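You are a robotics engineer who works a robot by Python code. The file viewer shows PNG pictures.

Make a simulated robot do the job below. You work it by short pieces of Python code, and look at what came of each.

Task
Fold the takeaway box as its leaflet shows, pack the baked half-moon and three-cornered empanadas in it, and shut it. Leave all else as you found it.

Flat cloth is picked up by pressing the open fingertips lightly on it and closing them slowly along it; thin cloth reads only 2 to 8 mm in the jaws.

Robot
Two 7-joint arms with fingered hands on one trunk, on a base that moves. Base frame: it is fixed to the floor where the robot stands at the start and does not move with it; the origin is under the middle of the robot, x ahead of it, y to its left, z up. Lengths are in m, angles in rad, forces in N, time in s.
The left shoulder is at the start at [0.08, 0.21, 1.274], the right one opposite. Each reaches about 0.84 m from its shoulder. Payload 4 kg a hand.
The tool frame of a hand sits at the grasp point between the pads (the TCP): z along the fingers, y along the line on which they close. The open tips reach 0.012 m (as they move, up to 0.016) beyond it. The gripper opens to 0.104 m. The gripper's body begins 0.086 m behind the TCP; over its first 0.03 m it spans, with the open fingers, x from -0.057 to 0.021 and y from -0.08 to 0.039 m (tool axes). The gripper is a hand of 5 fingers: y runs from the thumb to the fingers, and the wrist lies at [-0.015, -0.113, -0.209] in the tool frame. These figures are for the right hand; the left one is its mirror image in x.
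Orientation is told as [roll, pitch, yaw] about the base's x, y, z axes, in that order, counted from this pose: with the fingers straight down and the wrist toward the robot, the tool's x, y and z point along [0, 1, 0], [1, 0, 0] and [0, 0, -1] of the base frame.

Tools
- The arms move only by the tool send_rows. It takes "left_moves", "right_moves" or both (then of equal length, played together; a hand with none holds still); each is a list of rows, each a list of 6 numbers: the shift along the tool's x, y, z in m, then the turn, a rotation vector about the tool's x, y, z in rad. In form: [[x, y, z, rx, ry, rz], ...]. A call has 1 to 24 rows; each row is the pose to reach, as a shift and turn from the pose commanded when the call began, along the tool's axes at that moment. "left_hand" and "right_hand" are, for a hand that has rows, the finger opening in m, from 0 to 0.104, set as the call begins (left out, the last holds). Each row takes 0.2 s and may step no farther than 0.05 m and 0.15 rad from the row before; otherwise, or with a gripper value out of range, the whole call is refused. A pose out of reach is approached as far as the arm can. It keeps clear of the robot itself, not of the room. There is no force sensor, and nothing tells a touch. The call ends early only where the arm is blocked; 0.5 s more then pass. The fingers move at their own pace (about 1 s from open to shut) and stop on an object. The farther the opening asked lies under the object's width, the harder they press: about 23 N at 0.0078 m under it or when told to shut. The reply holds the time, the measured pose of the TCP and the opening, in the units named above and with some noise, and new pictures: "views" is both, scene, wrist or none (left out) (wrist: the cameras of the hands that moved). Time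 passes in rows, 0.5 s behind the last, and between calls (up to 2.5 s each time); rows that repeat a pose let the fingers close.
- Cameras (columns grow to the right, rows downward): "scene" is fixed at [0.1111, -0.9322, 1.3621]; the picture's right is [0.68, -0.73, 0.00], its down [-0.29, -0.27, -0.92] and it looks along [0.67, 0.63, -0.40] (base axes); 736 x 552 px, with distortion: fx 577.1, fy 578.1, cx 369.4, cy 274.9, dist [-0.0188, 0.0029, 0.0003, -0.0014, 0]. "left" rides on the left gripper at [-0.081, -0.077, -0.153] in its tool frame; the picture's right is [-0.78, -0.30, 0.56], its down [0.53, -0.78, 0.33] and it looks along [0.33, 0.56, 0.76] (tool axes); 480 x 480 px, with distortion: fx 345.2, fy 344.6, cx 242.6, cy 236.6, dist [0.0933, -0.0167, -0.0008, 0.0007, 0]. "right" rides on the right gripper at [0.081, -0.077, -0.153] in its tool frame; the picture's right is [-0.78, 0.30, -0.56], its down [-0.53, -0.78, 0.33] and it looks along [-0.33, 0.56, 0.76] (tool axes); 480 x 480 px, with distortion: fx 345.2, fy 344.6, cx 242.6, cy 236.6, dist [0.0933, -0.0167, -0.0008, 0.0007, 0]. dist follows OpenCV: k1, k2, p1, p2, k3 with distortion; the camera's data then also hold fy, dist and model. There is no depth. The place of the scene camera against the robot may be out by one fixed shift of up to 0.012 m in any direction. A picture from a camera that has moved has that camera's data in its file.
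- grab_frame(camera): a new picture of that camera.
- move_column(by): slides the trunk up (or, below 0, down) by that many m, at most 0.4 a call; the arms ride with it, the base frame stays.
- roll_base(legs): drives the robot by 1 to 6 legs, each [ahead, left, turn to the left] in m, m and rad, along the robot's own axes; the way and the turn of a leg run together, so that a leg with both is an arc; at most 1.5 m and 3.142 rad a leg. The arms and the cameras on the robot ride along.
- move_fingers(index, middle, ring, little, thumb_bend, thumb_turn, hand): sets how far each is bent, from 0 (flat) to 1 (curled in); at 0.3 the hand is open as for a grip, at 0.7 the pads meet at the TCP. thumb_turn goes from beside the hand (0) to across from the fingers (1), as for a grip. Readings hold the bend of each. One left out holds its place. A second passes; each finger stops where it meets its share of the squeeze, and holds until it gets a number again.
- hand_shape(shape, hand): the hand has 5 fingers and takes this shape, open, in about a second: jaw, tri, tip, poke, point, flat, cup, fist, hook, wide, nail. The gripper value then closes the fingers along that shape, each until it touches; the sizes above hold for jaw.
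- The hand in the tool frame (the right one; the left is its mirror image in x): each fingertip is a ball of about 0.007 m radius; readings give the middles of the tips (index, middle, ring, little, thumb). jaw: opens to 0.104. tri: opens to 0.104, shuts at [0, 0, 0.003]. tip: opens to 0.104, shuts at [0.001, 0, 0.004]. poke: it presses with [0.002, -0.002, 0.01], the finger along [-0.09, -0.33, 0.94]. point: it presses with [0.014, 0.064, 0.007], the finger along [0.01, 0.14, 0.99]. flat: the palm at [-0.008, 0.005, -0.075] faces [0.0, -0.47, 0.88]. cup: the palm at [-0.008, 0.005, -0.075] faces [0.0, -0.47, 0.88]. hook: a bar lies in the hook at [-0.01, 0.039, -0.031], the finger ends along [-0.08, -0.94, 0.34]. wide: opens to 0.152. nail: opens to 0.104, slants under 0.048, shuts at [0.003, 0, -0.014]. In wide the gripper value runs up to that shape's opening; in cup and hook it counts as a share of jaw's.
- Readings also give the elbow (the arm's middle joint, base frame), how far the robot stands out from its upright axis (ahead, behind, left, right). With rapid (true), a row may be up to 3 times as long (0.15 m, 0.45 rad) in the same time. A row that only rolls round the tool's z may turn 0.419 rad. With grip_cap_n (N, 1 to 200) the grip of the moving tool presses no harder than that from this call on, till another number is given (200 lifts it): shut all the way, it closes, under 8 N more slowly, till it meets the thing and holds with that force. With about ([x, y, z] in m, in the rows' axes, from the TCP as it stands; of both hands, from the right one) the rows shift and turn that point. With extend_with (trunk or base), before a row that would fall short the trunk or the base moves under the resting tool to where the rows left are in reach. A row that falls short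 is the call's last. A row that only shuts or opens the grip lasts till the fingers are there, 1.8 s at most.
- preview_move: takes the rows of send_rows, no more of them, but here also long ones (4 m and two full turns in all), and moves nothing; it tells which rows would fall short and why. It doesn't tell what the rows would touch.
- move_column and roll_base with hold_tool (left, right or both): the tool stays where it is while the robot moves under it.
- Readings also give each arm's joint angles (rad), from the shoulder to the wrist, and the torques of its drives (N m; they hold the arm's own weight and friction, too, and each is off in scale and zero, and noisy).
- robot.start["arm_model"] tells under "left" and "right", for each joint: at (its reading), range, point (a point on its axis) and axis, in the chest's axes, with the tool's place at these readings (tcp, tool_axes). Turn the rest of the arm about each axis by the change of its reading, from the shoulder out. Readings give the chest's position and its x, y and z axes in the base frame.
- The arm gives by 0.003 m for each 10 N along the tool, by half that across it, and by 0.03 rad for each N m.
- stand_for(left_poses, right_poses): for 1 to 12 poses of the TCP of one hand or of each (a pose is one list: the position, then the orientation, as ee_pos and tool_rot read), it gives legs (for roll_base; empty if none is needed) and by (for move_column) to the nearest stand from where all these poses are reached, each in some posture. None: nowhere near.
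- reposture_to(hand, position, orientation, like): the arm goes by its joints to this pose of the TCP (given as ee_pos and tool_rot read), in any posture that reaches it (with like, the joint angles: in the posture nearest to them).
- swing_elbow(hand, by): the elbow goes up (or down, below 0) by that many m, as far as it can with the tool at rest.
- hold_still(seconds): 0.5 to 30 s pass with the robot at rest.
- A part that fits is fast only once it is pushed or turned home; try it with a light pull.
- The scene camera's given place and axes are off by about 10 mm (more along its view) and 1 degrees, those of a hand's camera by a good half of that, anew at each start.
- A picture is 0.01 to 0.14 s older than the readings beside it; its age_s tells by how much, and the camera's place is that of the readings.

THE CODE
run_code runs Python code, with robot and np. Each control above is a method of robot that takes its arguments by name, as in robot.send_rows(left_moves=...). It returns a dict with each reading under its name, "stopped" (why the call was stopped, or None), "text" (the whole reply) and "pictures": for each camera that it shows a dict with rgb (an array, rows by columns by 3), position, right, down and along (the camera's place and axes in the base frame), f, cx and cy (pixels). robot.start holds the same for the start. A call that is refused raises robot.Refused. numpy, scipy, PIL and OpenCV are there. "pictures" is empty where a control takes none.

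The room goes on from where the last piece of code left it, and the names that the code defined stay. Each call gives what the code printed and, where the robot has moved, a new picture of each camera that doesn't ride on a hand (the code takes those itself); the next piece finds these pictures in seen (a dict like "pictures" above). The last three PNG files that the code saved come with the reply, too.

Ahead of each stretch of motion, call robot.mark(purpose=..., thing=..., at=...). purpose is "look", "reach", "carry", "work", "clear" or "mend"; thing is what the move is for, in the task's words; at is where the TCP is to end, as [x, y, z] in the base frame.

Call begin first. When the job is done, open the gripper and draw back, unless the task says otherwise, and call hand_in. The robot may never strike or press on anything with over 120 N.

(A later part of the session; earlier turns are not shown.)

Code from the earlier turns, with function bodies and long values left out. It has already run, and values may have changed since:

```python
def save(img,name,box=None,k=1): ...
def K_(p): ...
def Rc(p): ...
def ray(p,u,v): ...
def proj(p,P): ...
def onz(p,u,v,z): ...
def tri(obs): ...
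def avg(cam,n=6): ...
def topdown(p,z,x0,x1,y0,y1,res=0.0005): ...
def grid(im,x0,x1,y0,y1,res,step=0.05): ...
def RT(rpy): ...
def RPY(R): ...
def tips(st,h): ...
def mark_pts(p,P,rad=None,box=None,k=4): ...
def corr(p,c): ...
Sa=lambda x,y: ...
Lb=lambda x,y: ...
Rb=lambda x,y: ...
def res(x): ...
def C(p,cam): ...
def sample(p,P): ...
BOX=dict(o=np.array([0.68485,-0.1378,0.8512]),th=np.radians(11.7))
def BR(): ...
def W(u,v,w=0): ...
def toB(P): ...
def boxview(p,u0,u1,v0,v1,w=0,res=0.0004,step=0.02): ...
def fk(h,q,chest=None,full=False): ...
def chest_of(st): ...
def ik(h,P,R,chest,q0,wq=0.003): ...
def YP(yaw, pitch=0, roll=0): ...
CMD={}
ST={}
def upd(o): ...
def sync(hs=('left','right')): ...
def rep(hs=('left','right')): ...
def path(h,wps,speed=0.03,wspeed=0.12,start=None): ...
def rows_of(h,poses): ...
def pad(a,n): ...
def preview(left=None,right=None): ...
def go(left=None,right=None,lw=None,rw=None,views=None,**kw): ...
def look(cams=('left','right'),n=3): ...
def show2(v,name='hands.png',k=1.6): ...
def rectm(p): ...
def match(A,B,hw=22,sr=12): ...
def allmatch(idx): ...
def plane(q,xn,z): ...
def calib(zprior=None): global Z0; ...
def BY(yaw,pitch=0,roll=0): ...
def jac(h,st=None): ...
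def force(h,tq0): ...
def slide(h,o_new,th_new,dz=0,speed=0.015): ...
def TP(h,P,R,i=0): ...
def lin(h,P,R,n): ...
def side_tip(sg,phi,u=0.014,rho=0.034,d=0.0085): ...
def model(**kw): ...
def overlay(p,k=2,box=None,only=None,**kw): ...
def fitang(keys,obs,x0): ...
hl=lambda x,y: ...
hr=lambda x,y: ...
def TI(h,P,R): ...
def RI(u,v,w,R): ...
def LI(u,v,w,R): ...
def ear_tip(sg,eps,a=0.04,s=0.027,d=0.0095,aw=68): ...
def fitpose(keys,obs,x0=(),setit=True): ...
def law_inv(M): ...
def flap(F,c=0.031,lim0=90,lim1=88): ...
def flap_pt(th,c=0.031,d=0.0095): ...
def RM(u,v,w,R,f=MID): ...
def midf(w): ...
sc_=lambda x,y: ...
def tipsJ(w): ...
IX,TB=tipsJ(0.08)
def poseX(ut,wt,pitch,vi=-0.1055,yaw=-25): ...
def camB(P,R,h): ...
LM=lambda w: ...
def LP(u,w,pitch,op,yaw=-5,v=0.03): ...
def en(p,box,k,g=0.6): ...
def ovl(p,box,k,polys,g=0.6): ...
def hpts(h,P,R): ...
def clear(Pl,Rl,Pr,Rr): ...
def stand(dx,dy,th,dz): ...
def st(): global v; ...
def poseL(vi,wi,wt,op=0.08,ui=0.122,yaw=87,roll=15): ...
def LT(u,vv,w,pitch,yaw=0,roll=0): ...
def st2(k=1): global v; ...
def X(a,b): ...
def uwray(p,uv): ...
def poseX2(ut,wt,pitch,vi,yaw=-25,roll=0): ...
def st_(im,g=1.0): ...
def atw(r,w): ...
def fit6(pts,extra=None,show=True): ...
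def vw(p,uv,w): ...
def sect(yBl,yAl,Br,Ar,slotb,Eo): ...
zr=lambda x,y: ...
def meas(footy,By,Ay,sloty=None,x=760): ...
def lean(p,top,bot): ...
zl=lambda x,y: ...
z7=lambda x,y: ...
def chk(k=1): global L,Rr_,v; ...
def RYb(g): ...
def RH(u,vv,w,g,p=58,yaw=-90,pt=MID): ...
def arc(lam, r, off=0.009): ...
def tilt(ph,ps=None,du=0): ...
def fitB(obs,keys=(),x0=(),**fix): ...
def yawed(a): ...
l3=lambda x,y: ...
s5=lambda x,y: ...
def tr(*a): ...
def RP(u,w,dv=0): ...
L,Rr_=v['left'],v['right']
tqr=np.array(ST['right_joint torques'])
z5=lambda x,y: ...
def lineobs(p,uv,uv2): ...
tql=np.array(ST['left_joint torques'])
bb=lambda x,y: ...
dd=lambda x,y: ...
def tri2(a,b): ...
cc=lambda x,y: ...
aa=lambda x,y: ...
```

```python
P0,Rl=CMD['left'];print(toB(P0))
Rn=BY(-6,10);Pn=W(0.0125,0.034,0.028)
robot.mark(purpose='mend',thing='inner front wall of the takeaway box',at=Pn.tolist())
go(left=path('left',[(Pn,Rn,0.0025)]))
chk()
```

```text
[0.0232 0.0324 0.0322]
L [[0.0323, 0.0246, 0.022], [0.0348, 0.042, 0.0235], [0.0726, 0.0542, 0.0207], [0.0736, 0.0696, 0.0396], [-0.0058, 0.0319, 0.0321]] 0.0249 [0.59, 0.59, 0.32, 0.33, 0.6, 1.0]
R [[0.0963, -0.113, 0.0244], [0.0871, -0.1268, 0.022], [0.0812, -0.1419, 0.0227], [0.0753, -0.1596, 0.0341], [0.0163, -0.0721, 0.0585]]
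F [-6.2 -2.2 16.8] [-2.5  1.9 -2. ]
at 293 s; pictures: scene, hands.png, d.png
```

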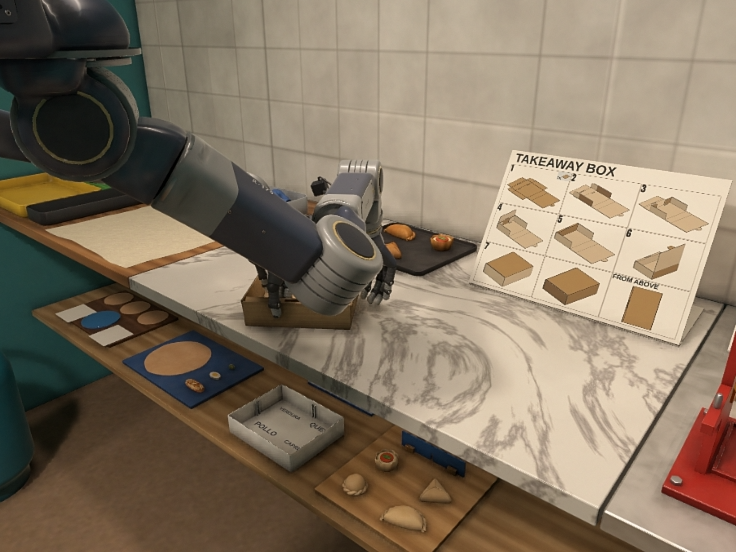

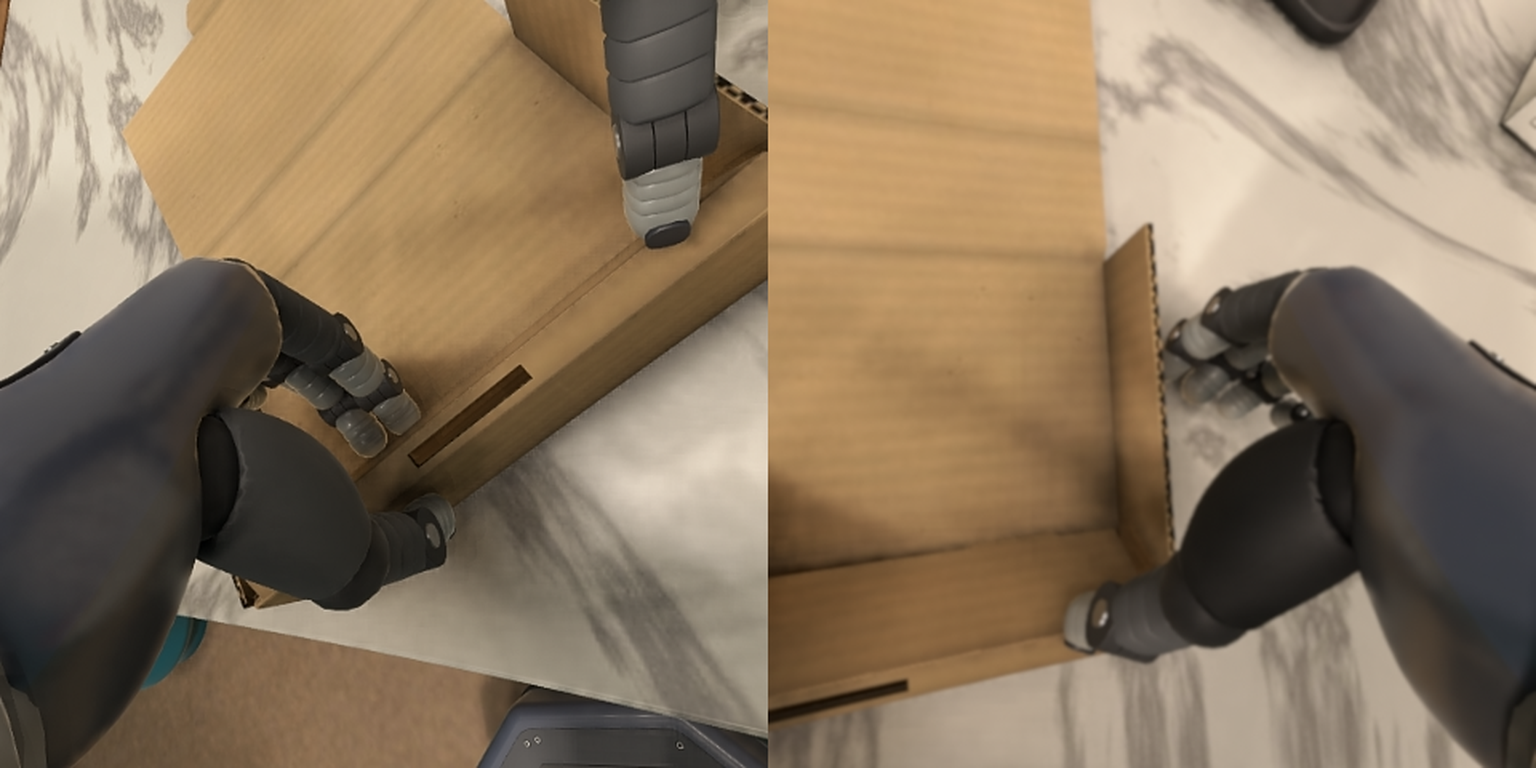

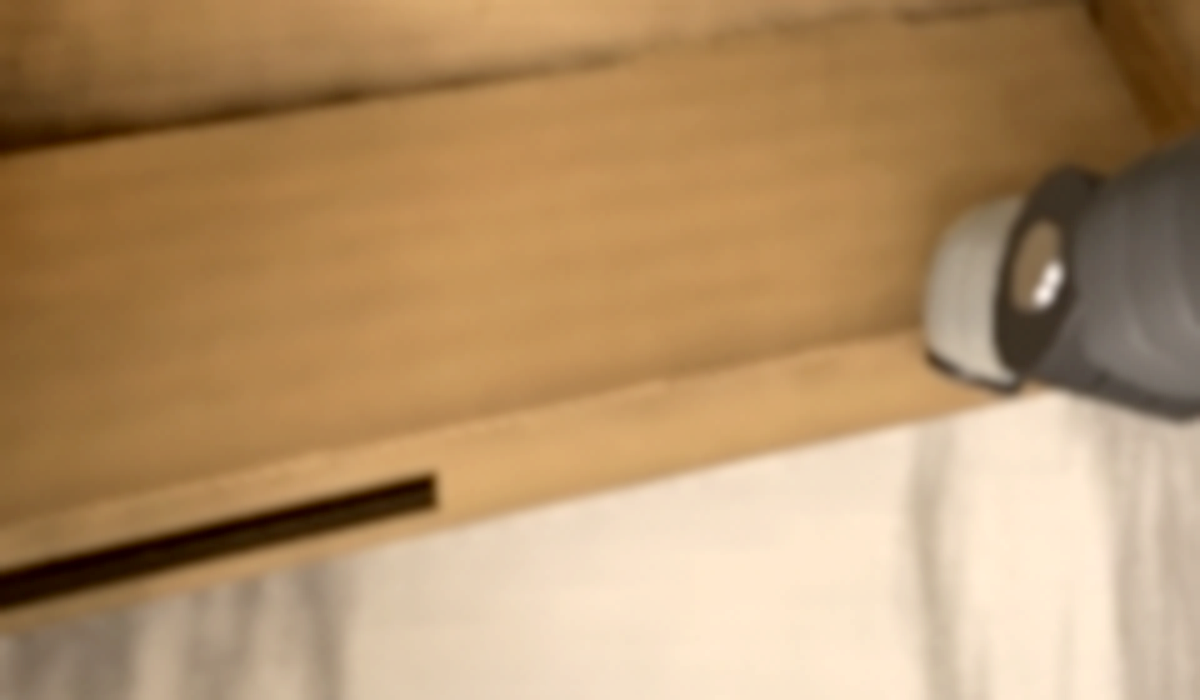

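```python
Pn=W(0.0105,0.034,0.0245)
robot.mark(purpose='mend',thing='inner front wall of the takeaway box',at=Pn.tolist())
o=upd(robot.move_fingers(index=0.625,middle=0.625,thumb_bend=0.615,hand='left'))
go(left=path('left',[(Pn,Rn,0.002)]))
chk()
```

```text
L [[0.0258, 0.0266, 0.0219], [0.0263, 0.0432, 0.0235], [0.0727, 0.0563, 0.0183], [0.0737, 0.0718, 0.0372], [-0.0106, 0.0357, 0.0283]] 0.0231 [0.65, 0.67, 0.32, 0.33, 0.6, 1.0]
R [[0.096, -0.1126, 0.0241], [0.0868, -0.1264, 0.0218], [0.0809, -0.1415, 0.0225], [0.075, -0.1592, 0.034], [0.0161, -0.0728, 0.0585]]
F [-7.4 -2.6 17.5] [ 0.5  3.3 -0.4]
at 295 s; pictures: scene, hands.png, d.png
```

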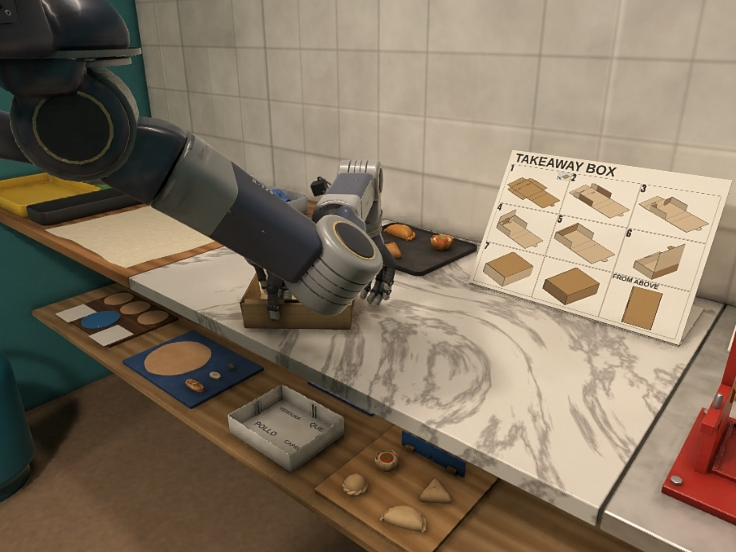

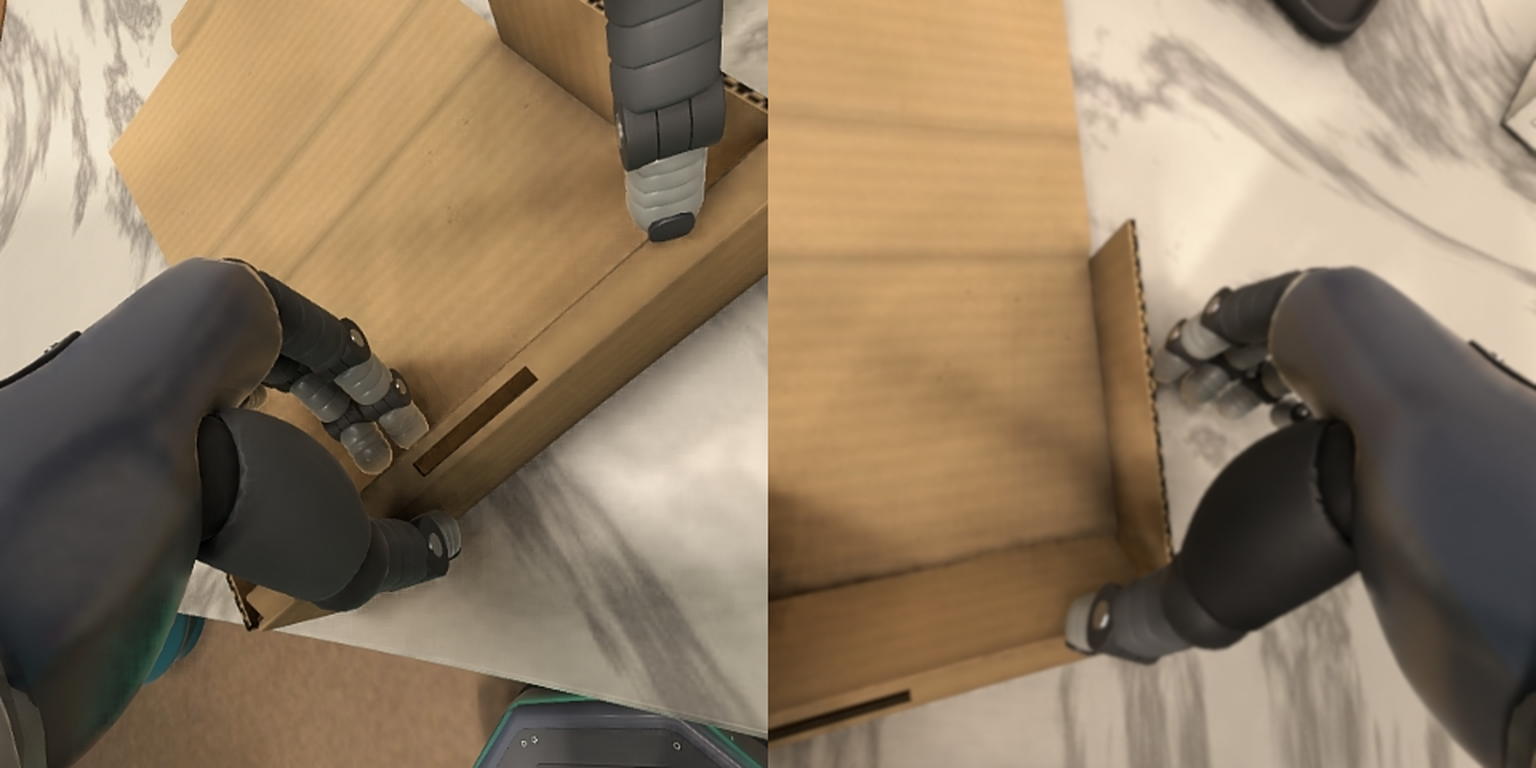

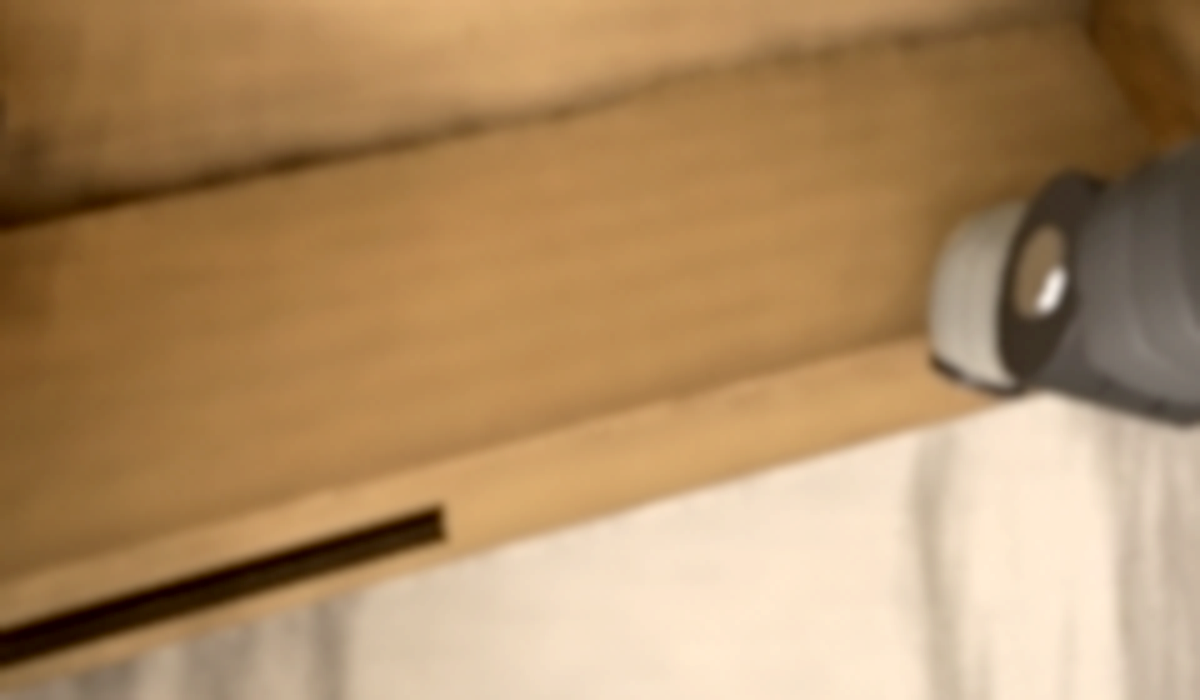

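```python
fitpose(['aL','aR'],[(L,'lid',3,hl(110,154)),(L,'base',2,hl(502,44)),(L,'wallL',1,hl(248,631)),(Rr_,'base',2,hr(1089,258)),(Rr_,'wallR',2,hr(1132,219))],x0=(85,85))
print(tri2(hl(527,367),dd(442,507)),tri2(hl(538,379),dd(445,540)))
for w in (0.001,0.006,0.012): print(w,vw(Rr_,dd(660,78),w).round(4),vw(Rr_,dd(890,42),w).round(4),vw(Rr_,dd(300,165),w+.003).round(4))
for w in (0.048,0.052,0.056): print(w,'B',vw(Rr_,dd(600,418),w).round(4),vw(L,hl(580,299),w).round(4),'A',vw(Rr_,dd(600,520),w).round(4))
print(toB(tips(ST,'left')).round(4),toB(tips(ST,'right')).round(4));print(W(0,0.0975),W(0.3335,-0.098));rep()
save(st_(en(L,(130,200,360,410),5,0.7)),'c.png')
```

```text
o [ 0.7107 -0.1769  0.8519] th 40.7 {'aL': np.float64(84.7), 'aR': np.float64(84.5)} [ 0.1 -0.1 -1.6 -0.9  0.1  0.1  0.4  0.7 -0.   0.5]
(array([ 0.0073, -0.022 ,  0.051 ]), np.float64(0.0014)) (array([ 0.0036, -0.0218,  0.0485]), np.float64(0.0015))
0.001 [ 0.0301 -0.0413  0.001 ] [ 0.0291 -0.0686  0.001 ] [ 0.029 -0.004  0.004]
0.006 [ 0.031  -0.0413  0.006 ] [ 0.0301 -0.068   0.006 ] [ 0.03   -0.0048  0.009 ]
0.012 [ 0.0322 -0.0413  0.012 ] [ 0.0312 -0.0673  0.012 ] [ 0.0312 -0.0058  0.015 ]
0.048 B [ 0.0101 -0.0341  0.048 ] [ 0.0133 -0.0446  0.048 ] A [ 0.0014 -0.0336  0.048 ]
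0.052 B [ 0.0115 -0.0343  0.052 ] [ 0.0117 -0.0443  0.052 ] A [ 0.003  -0.0338  0.052 ]
0.056 B [ 0.0129 -0.0345  0.056 ] [ 0.0101 -0.0441  0.056 ] A [ 0.0046 -0.034   0.056 ]
[[ 0.0303  0.0263  0.0219]
 [ 0.0319  0.0429  0.0235]
 [ 0.079   0.0531  0.0183]
 [ 0.0809  0.0684  0.0372]
 [-0.0054  0.0376  0.0283]] [[ 0.0918 -0.117   0.0241]
 [ 0.0818 -0.1302  0.0218]
 [ 0.075  -0.1449  0.0225]
 [ 0.068  -0.1622  0.034 ]
 [ 0.0145 -0.0724  0.0585]]
[ 0.6472 -0.103   0.8519] [ 1.0275 -0.0337  0.8519]
left pos [ 0.7019 -0.1383  0.8802] box [0.0185 0.035  0.0283] err mm [2.  2.2 3.8] rot err [ 0.003 -0.009  0.004] w 0.0231 
   bend [0.65, 0.67, 0.32, 0.33, 0.6, 1.0] q [-0.293, 1.182, -1.593, 1.038, 0.754, -1.412, 1.733] tq [-3.35, 9.13, 3.1, 3.09, 1.17, 0.29, -0.16]
right pos [ 0.8151 -0.2165  0.8957] box [ 0.0533 -0.0981  0.0438] err mm [-0.4  2.3  8.5] rot err [0.006 0.021 0.01 ] w 0.0812 
   bend [0.39, 0.39, 0.39, 0.4, 0.39, 0.99] q [0.771, 0.962, -1.236, 1.218, 0.86, -1.319, 0.565] tq [-0.82, 7.71, 1.12, 0.16, -1.18, 1.42, -0.17]
at 295 s; pictures: c.png
```

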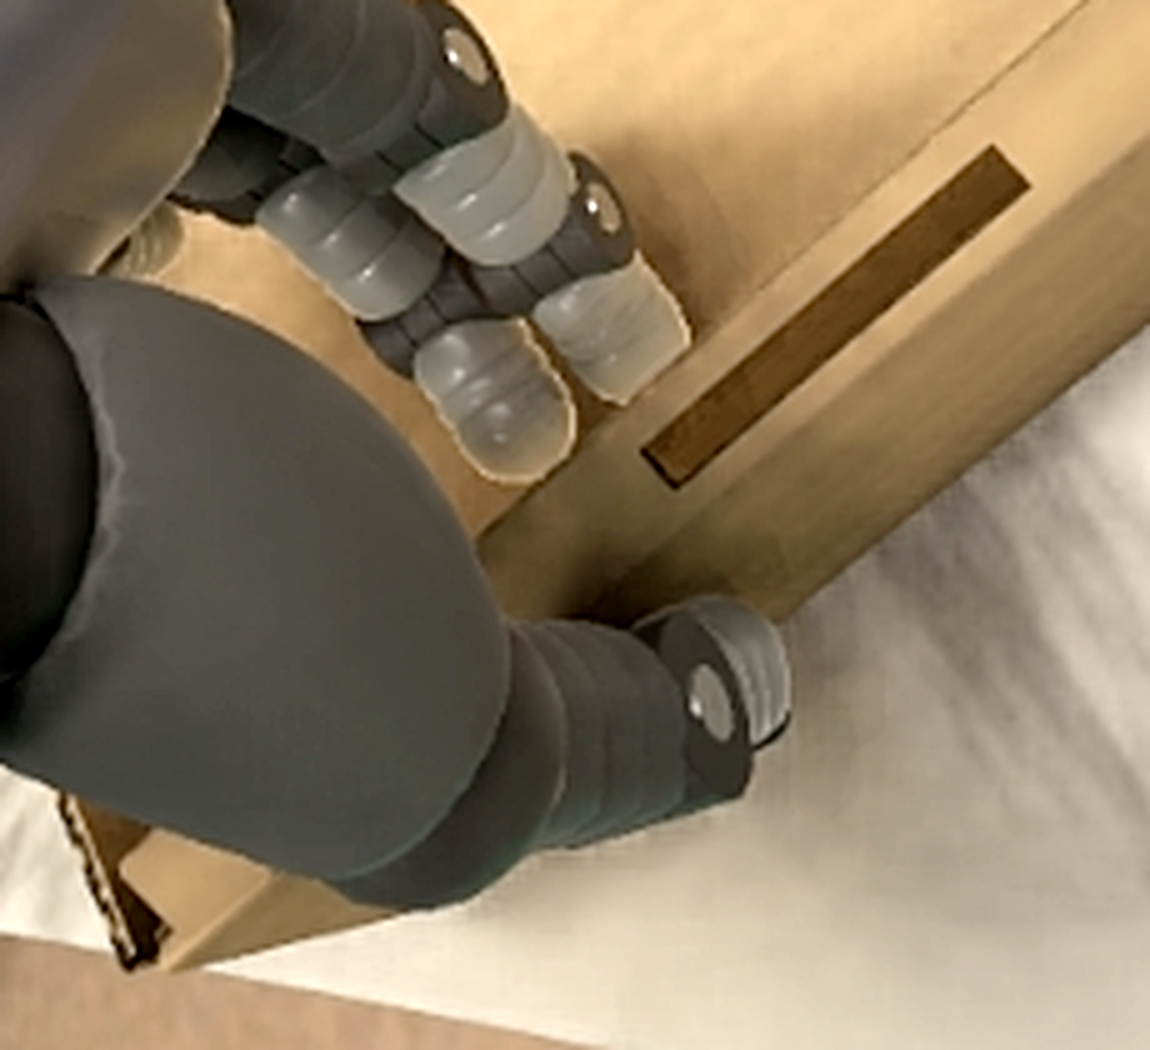

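```python
P0,RPR=CMD['right'];thc=P0+RPR@TB;print(toB(thc))
def RW(w,du=0,dv=0):
    return (np.array([thc[0],thc[1],BOX['o'][2]+w])+BR()@np.array([du,dv,0])-RPR@TB,RPR)
robot.mark(purpose='mend',thing='inner front wall of the takeaway box',at=RW(0.054)[0].tolist())
go(right=[RW(0.0515),RW(0.054)])
o=upd(robot.move_fingers(thumb_bend=0.625,hand='left'))
chk()
```

```text
[ 0.0155 -0.074   0.049 ]
L [[0.0332, 0.0254, 0.0177], [0.0317, 0.0431, 0.0186], [0.0737, 0.0517, 0.0144], [0.0758, 0.067, 0.0333], [-0.0084, 0.0372, 0.0249]] 0.0276 [0.59, 0.61, 0.32, 0.33, 0.61, 1.0]
R [[0.091, -0.1188, 0.0254], [0.0811, -0.132, 0.0231], [0.0742, -0.1467, 0.0239], [0.0671, -0.1639, 0.0354], [0.0155, -0.0729, 0.0595]]
F [-8.  -1.8 11. ] [-3.4 -0.6 -4.7]
at 297 s; pictures: scene, hands.png, d.png
```

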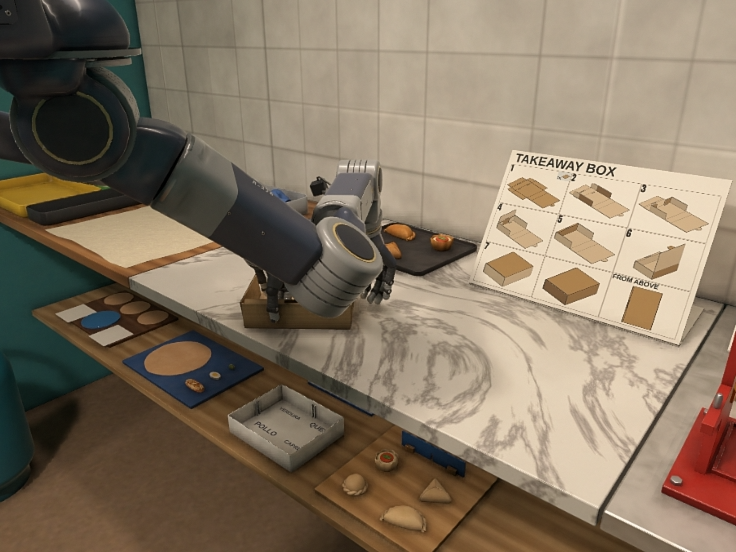

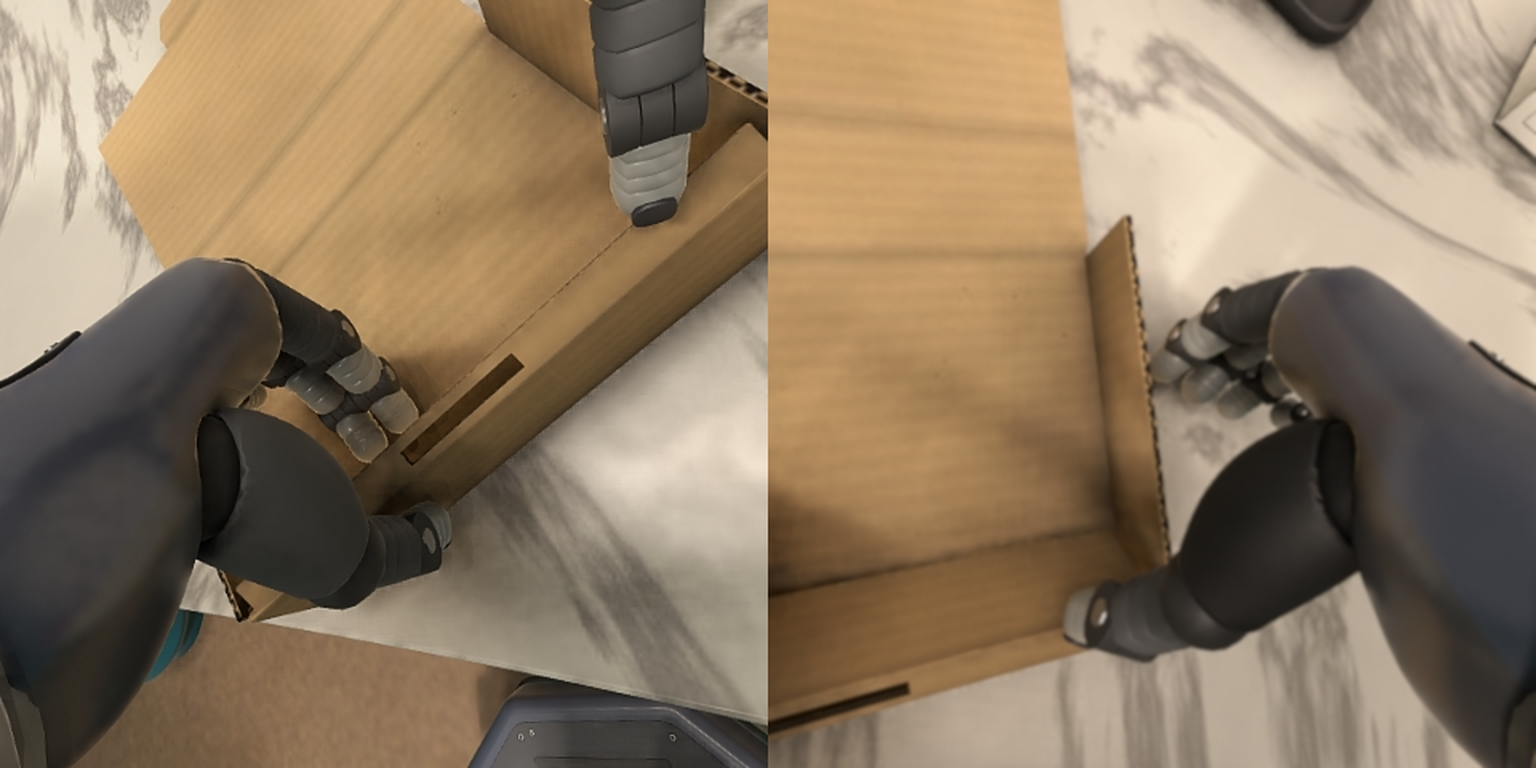

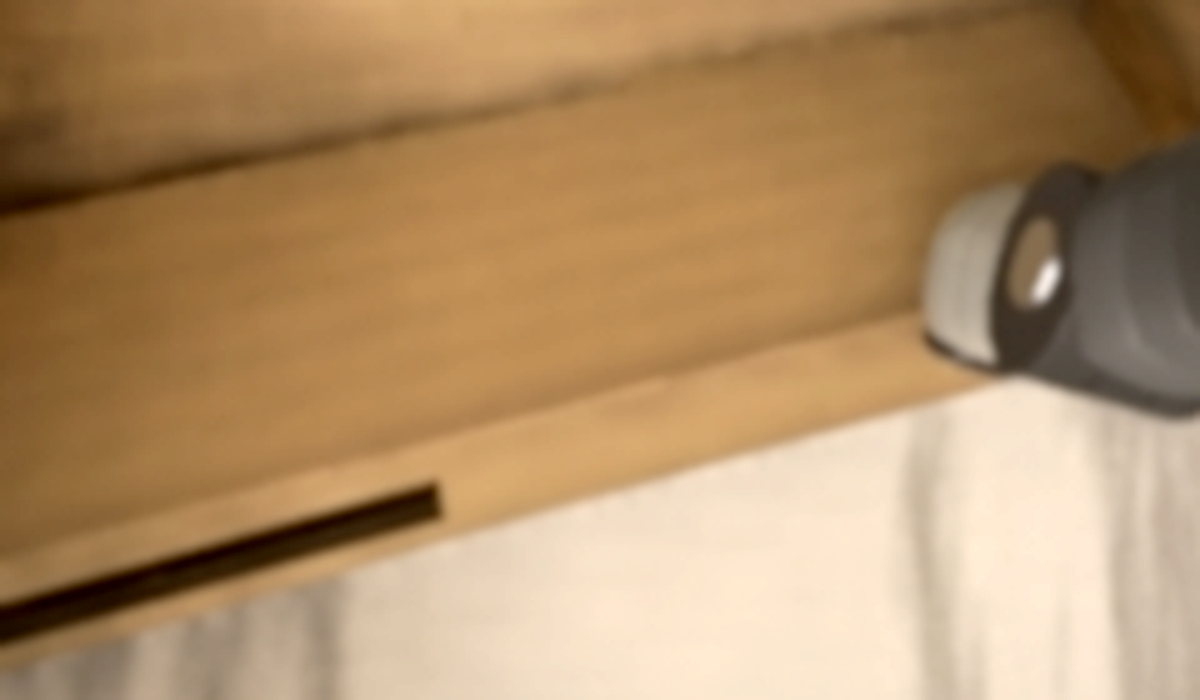

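```python
go(right=[RW(0.057)])
o=upd(robot.move_fingers(index=0.645,middle=0.645,ring=0.645,thumb_bend=0.625,hand='left'))
o=upd(robot.hold_still(seconds=0.5))
chk()
```

```text
L [[0.028, 0.0248, 0.0165], [0.0297, 0.0426, 0.0184], [0.0333, 0.0589, 0.0218], [0.0761, 0.067, 0.0331], [-0.0056, 0.0369, 0.0239]] 0.021 [0.61, 0.64, 0.64, 0.33, 0.63, 1.0]
R [[0.0911, -0.1187, 0.0261], [0.0811, -0.1319, 0.0238], [0.0742, -0.1465, 0.0246], [0.0669, -0.1636, 0.0362], [0.0153, -0.0734, 0.0577]]
F [-3.7 -1.   6.2] [-5.3  0.6 -3.6]
at 299 s; pictures: scene, hands.png, d.png
```

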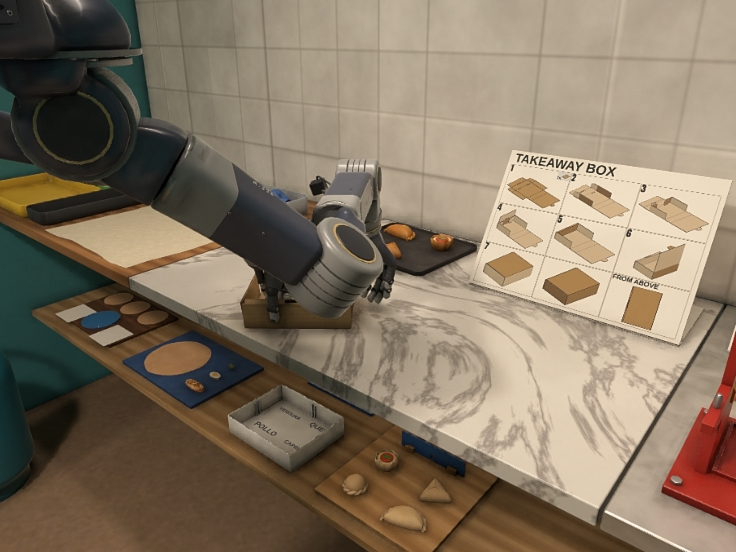

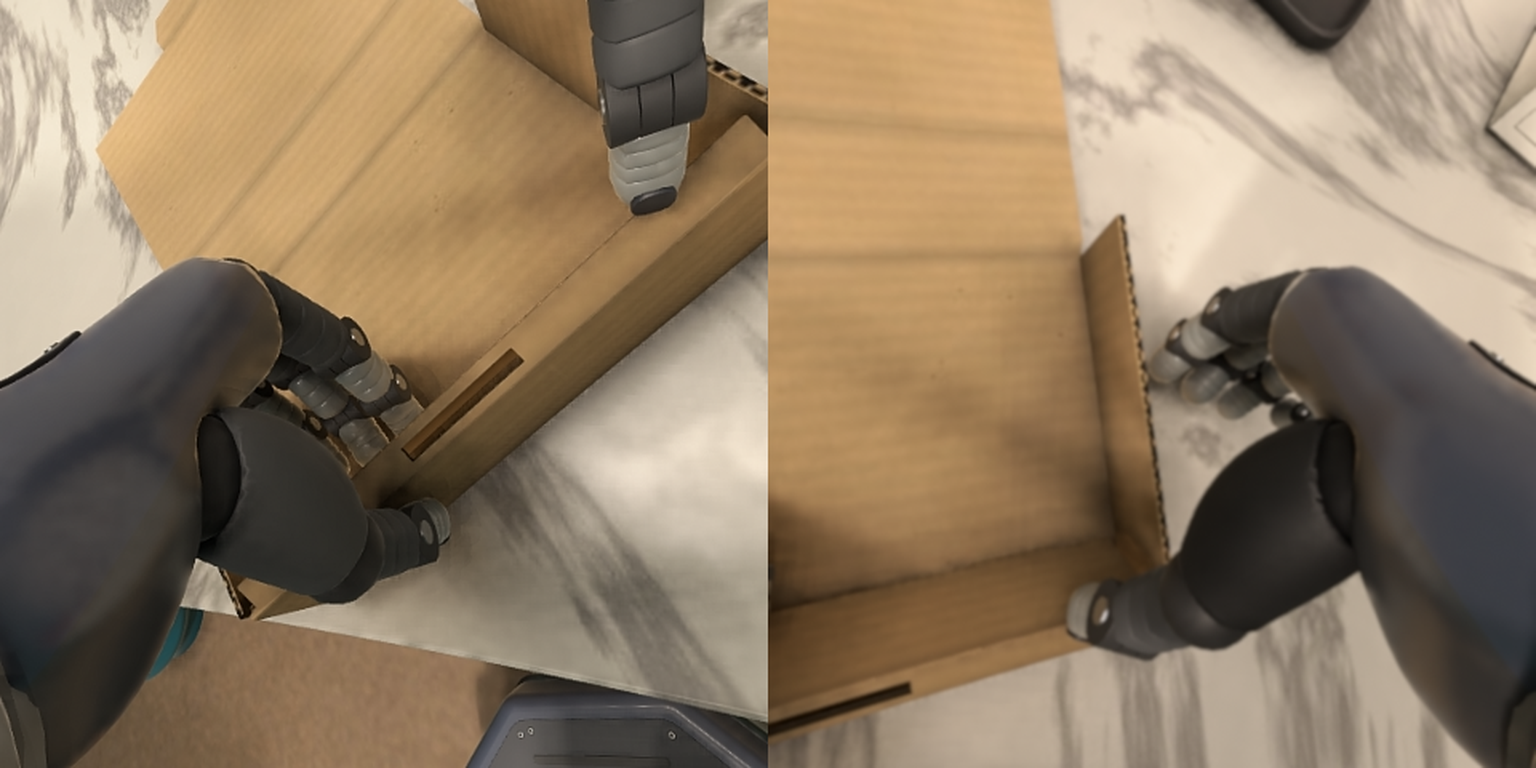

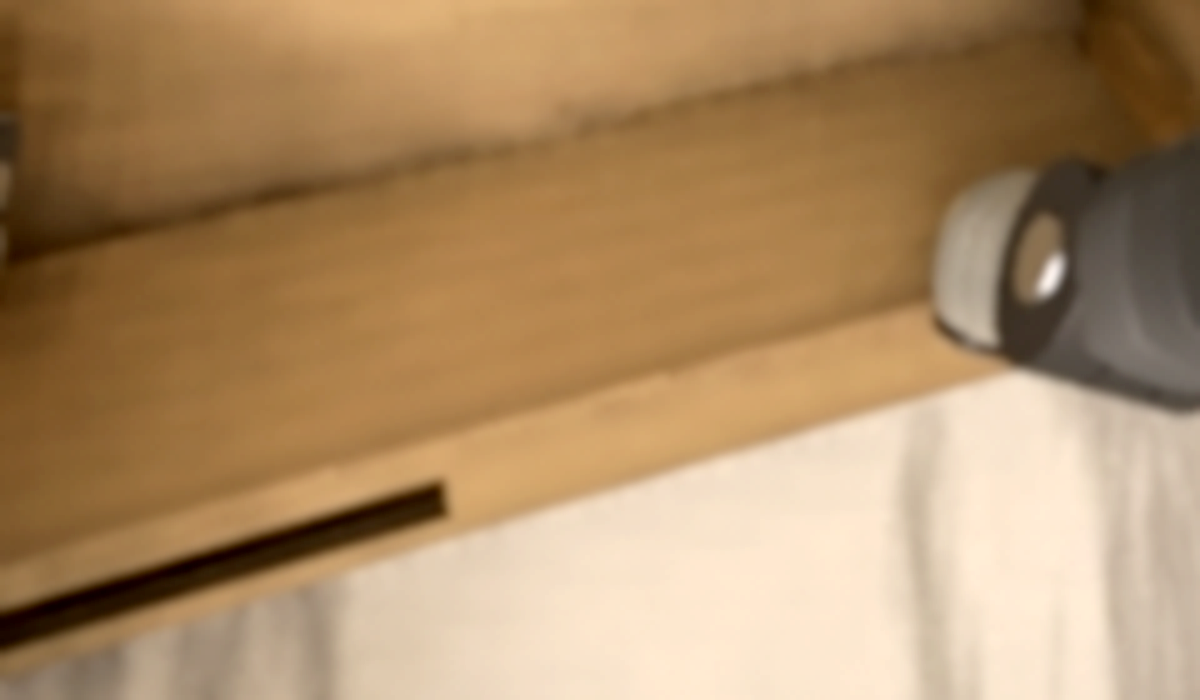

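```python
o=upd(robot.move_fingers(index=0.675,middle=0.675,ring=0.675,thumb_bend=0.65,hand='left'))
chk()
```

```text
L [[0.0261, 0.026, 0.0177], [0.027, 0.0427, 0.0179], [0.0292, 0.0585, 0.024], [0.0754, 0.0662, 0.0338], [-0.0059, 0.0381, 0.0244]] 0.0187 [0.62, 0.64, 0.67, 0.33, 0.65, 1.0]
R [[0.0915, -0.1189, 0.0258], [0.0815, -0.1321, 0.0235], [0.0745, -0.1467, 0.0243], [0.0673, -0.1638, 0.0359], [0.0157, -0.0736, 0.0574]]
F [-1.8  0.1  4.1] [-5.2 -1.8 -2.4]
at 300 s; pictures: scene, hands.png, d.png
```

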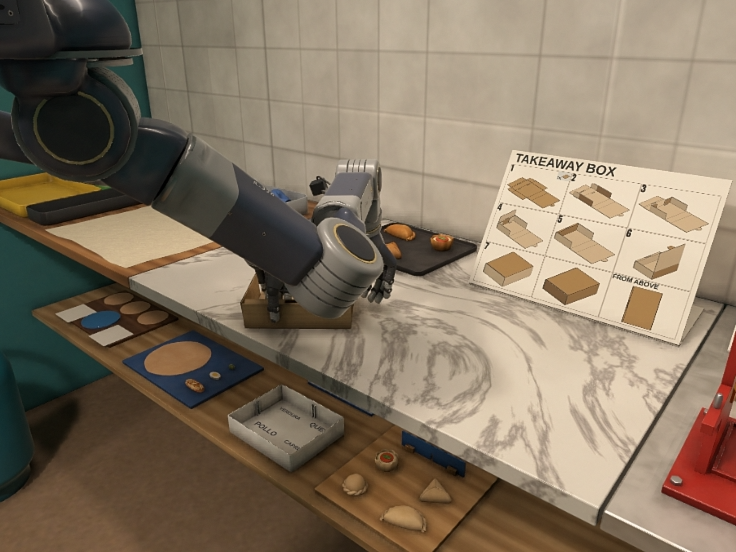

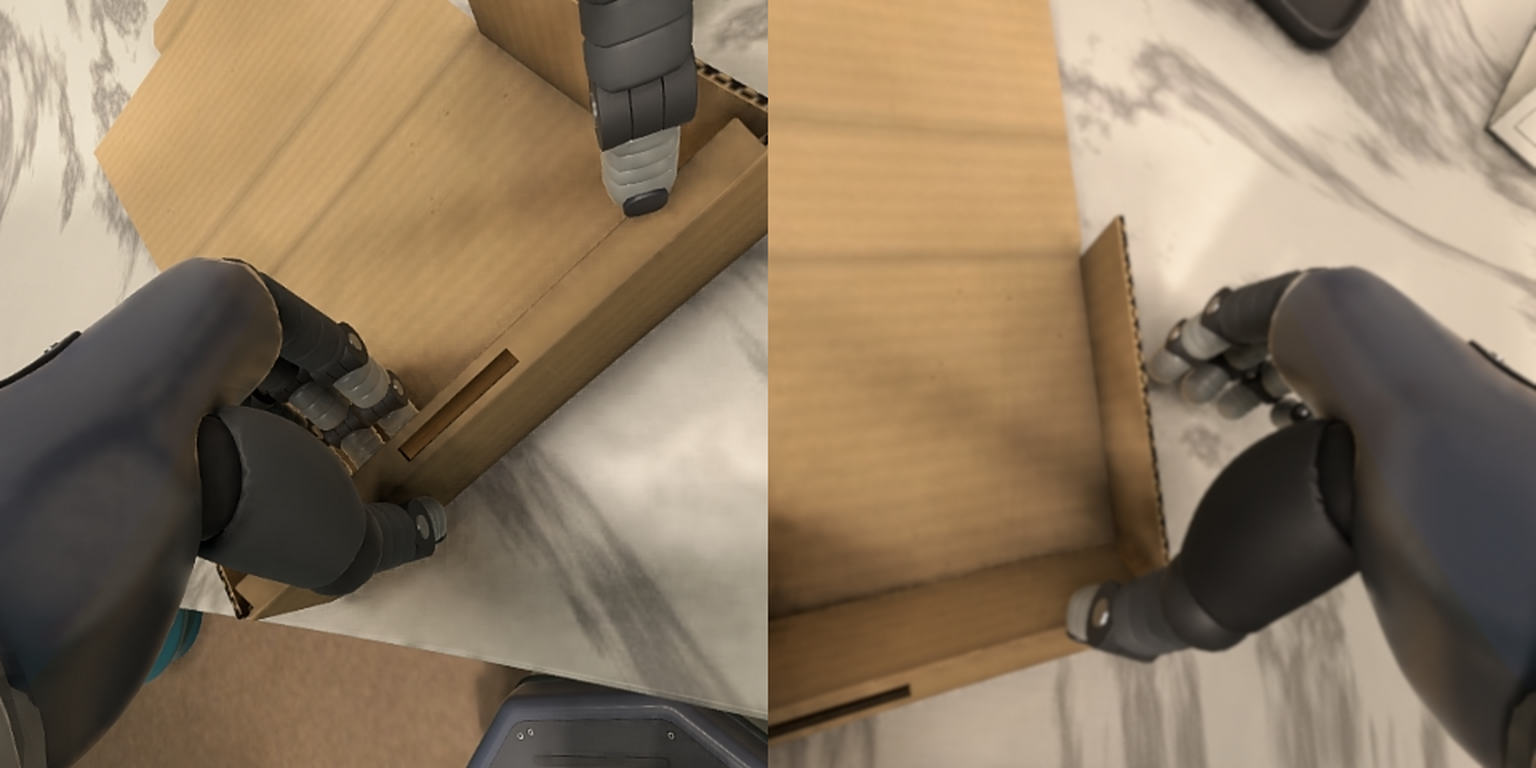

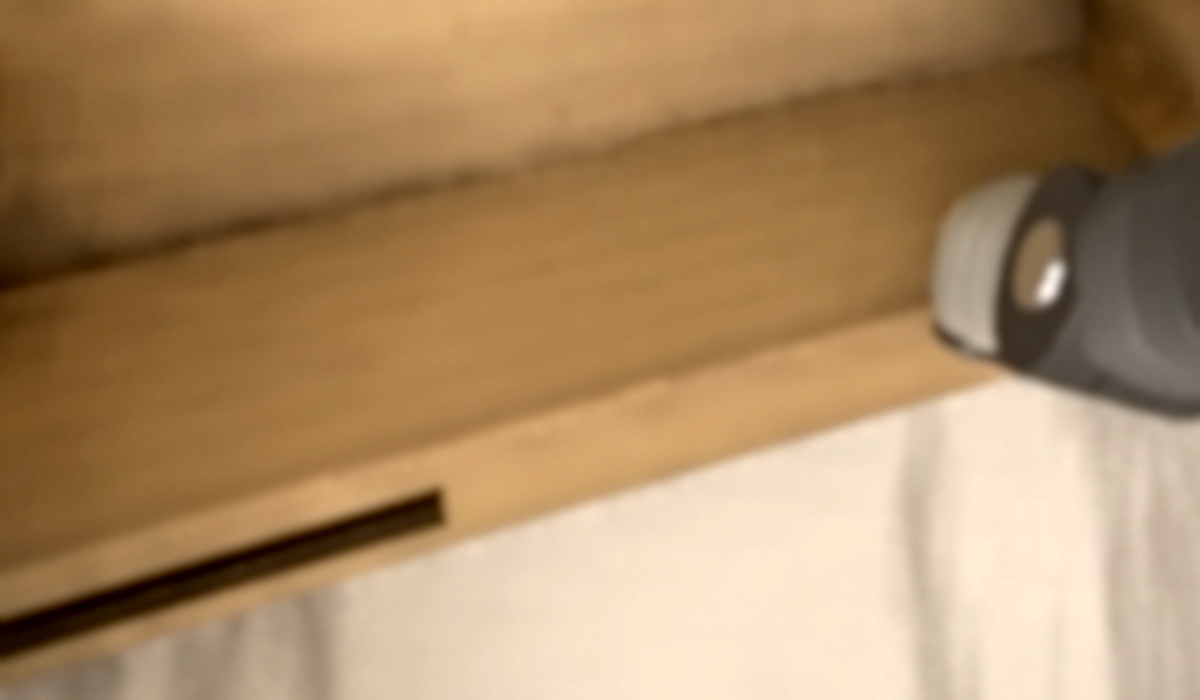

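```python
fitpose(['aL','aR'],[(L,'lid',3,hl(94,154)),(L,'base',2,hl(479,34)),(L,'wallL',1,hl(241,618)),(Rr_,'base',2,hr(1080,258)),(Rr_,'wallR',2,hr(1121,215))],x0=(85,85))
print(tri2(hl(507,349),dd(441,488)),tri2(hl(519,361),dd(444,524)))
for w in (0.001,0.006): print(w,vw(Rr_,dd(660,135),w).round(4),vw(Rr_,dd(890,88),w).round(4),vw(Rr_,dd(300,218),w+.003).round(4))
for w in (0.048,0.052): print(w,'B',vw(Rr_,dd(600,398),w).round(4),vw(L,hl(580,260),w).round(4),'A',vw(Rr_,dd(600,504),w).round(4))
o=upd(robot.move_fingers(index=0.69,middle=0.69,ring=0.69,thumb_bend=0.66,hand='left'))
chk()
```

```text
o [ 0.7104 -0.1775  0.8519] th 41.29 {'aL': np.float64(85.1), 'aR': np.float64(82.8)} [ 1.7 -0.3  0.8 -0.7  0.3  0.3 -2.  -0.9 -0.   0.3]
(array([ 0.0073, -0.0226,  0.0518]), np.float64(0.0013)) (array([ 0.0034, -0.0225,  0.0492]), np.float64(0.0011))
0.001 [ 0.0219 -0.0436  0.001 ] [ 0.0214 -0.0711  0.001 ] [ 0.0224 -0.0063  0.004 ]
0.006 [ 0.0229 -0.0436  0.006 ] [ 0.0224 -0.0705  0.006 ] [ 0.0234 -0.0071  0.009 ]
0.048 B [ 0.0097 -0.0363  0.048 ] [ 0.0137 -0.0515  0.048 ] A [ 0.0007 -0.0356  0.048 ]
0.052 B [ 0.0111 -0.0364  0.052 ] [ 0.0119 -0.051   0.052 ] A [ 0.0022 -0.0358  0.052 ]
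L [[0.0241, 0.0245, 0.0162], [0.0251, 0.0421, 0.0177], [0.0253, 0.0608, 0.0234], [0.0746, 0.0666, 0.0335], [-0.0057, 0.037, 0.0244]] 0.0187 [0.61, 0.65, 0.69, 0.33, 0.66, 1.0]
R [[0.0906, -0.1195, 0.0258], [0.0804, -0.1326, 0.0235], [0.0733, -0.1472, 0.0244], [0.0659, -0.1642, 0.0361], [0.0154, -0.0733, 0.0576]]
F [-0.5 -0.3  4.5] [-7.2 -1.  -2. ]
at 302 s; pictures: scene, hands.png, d.png
```

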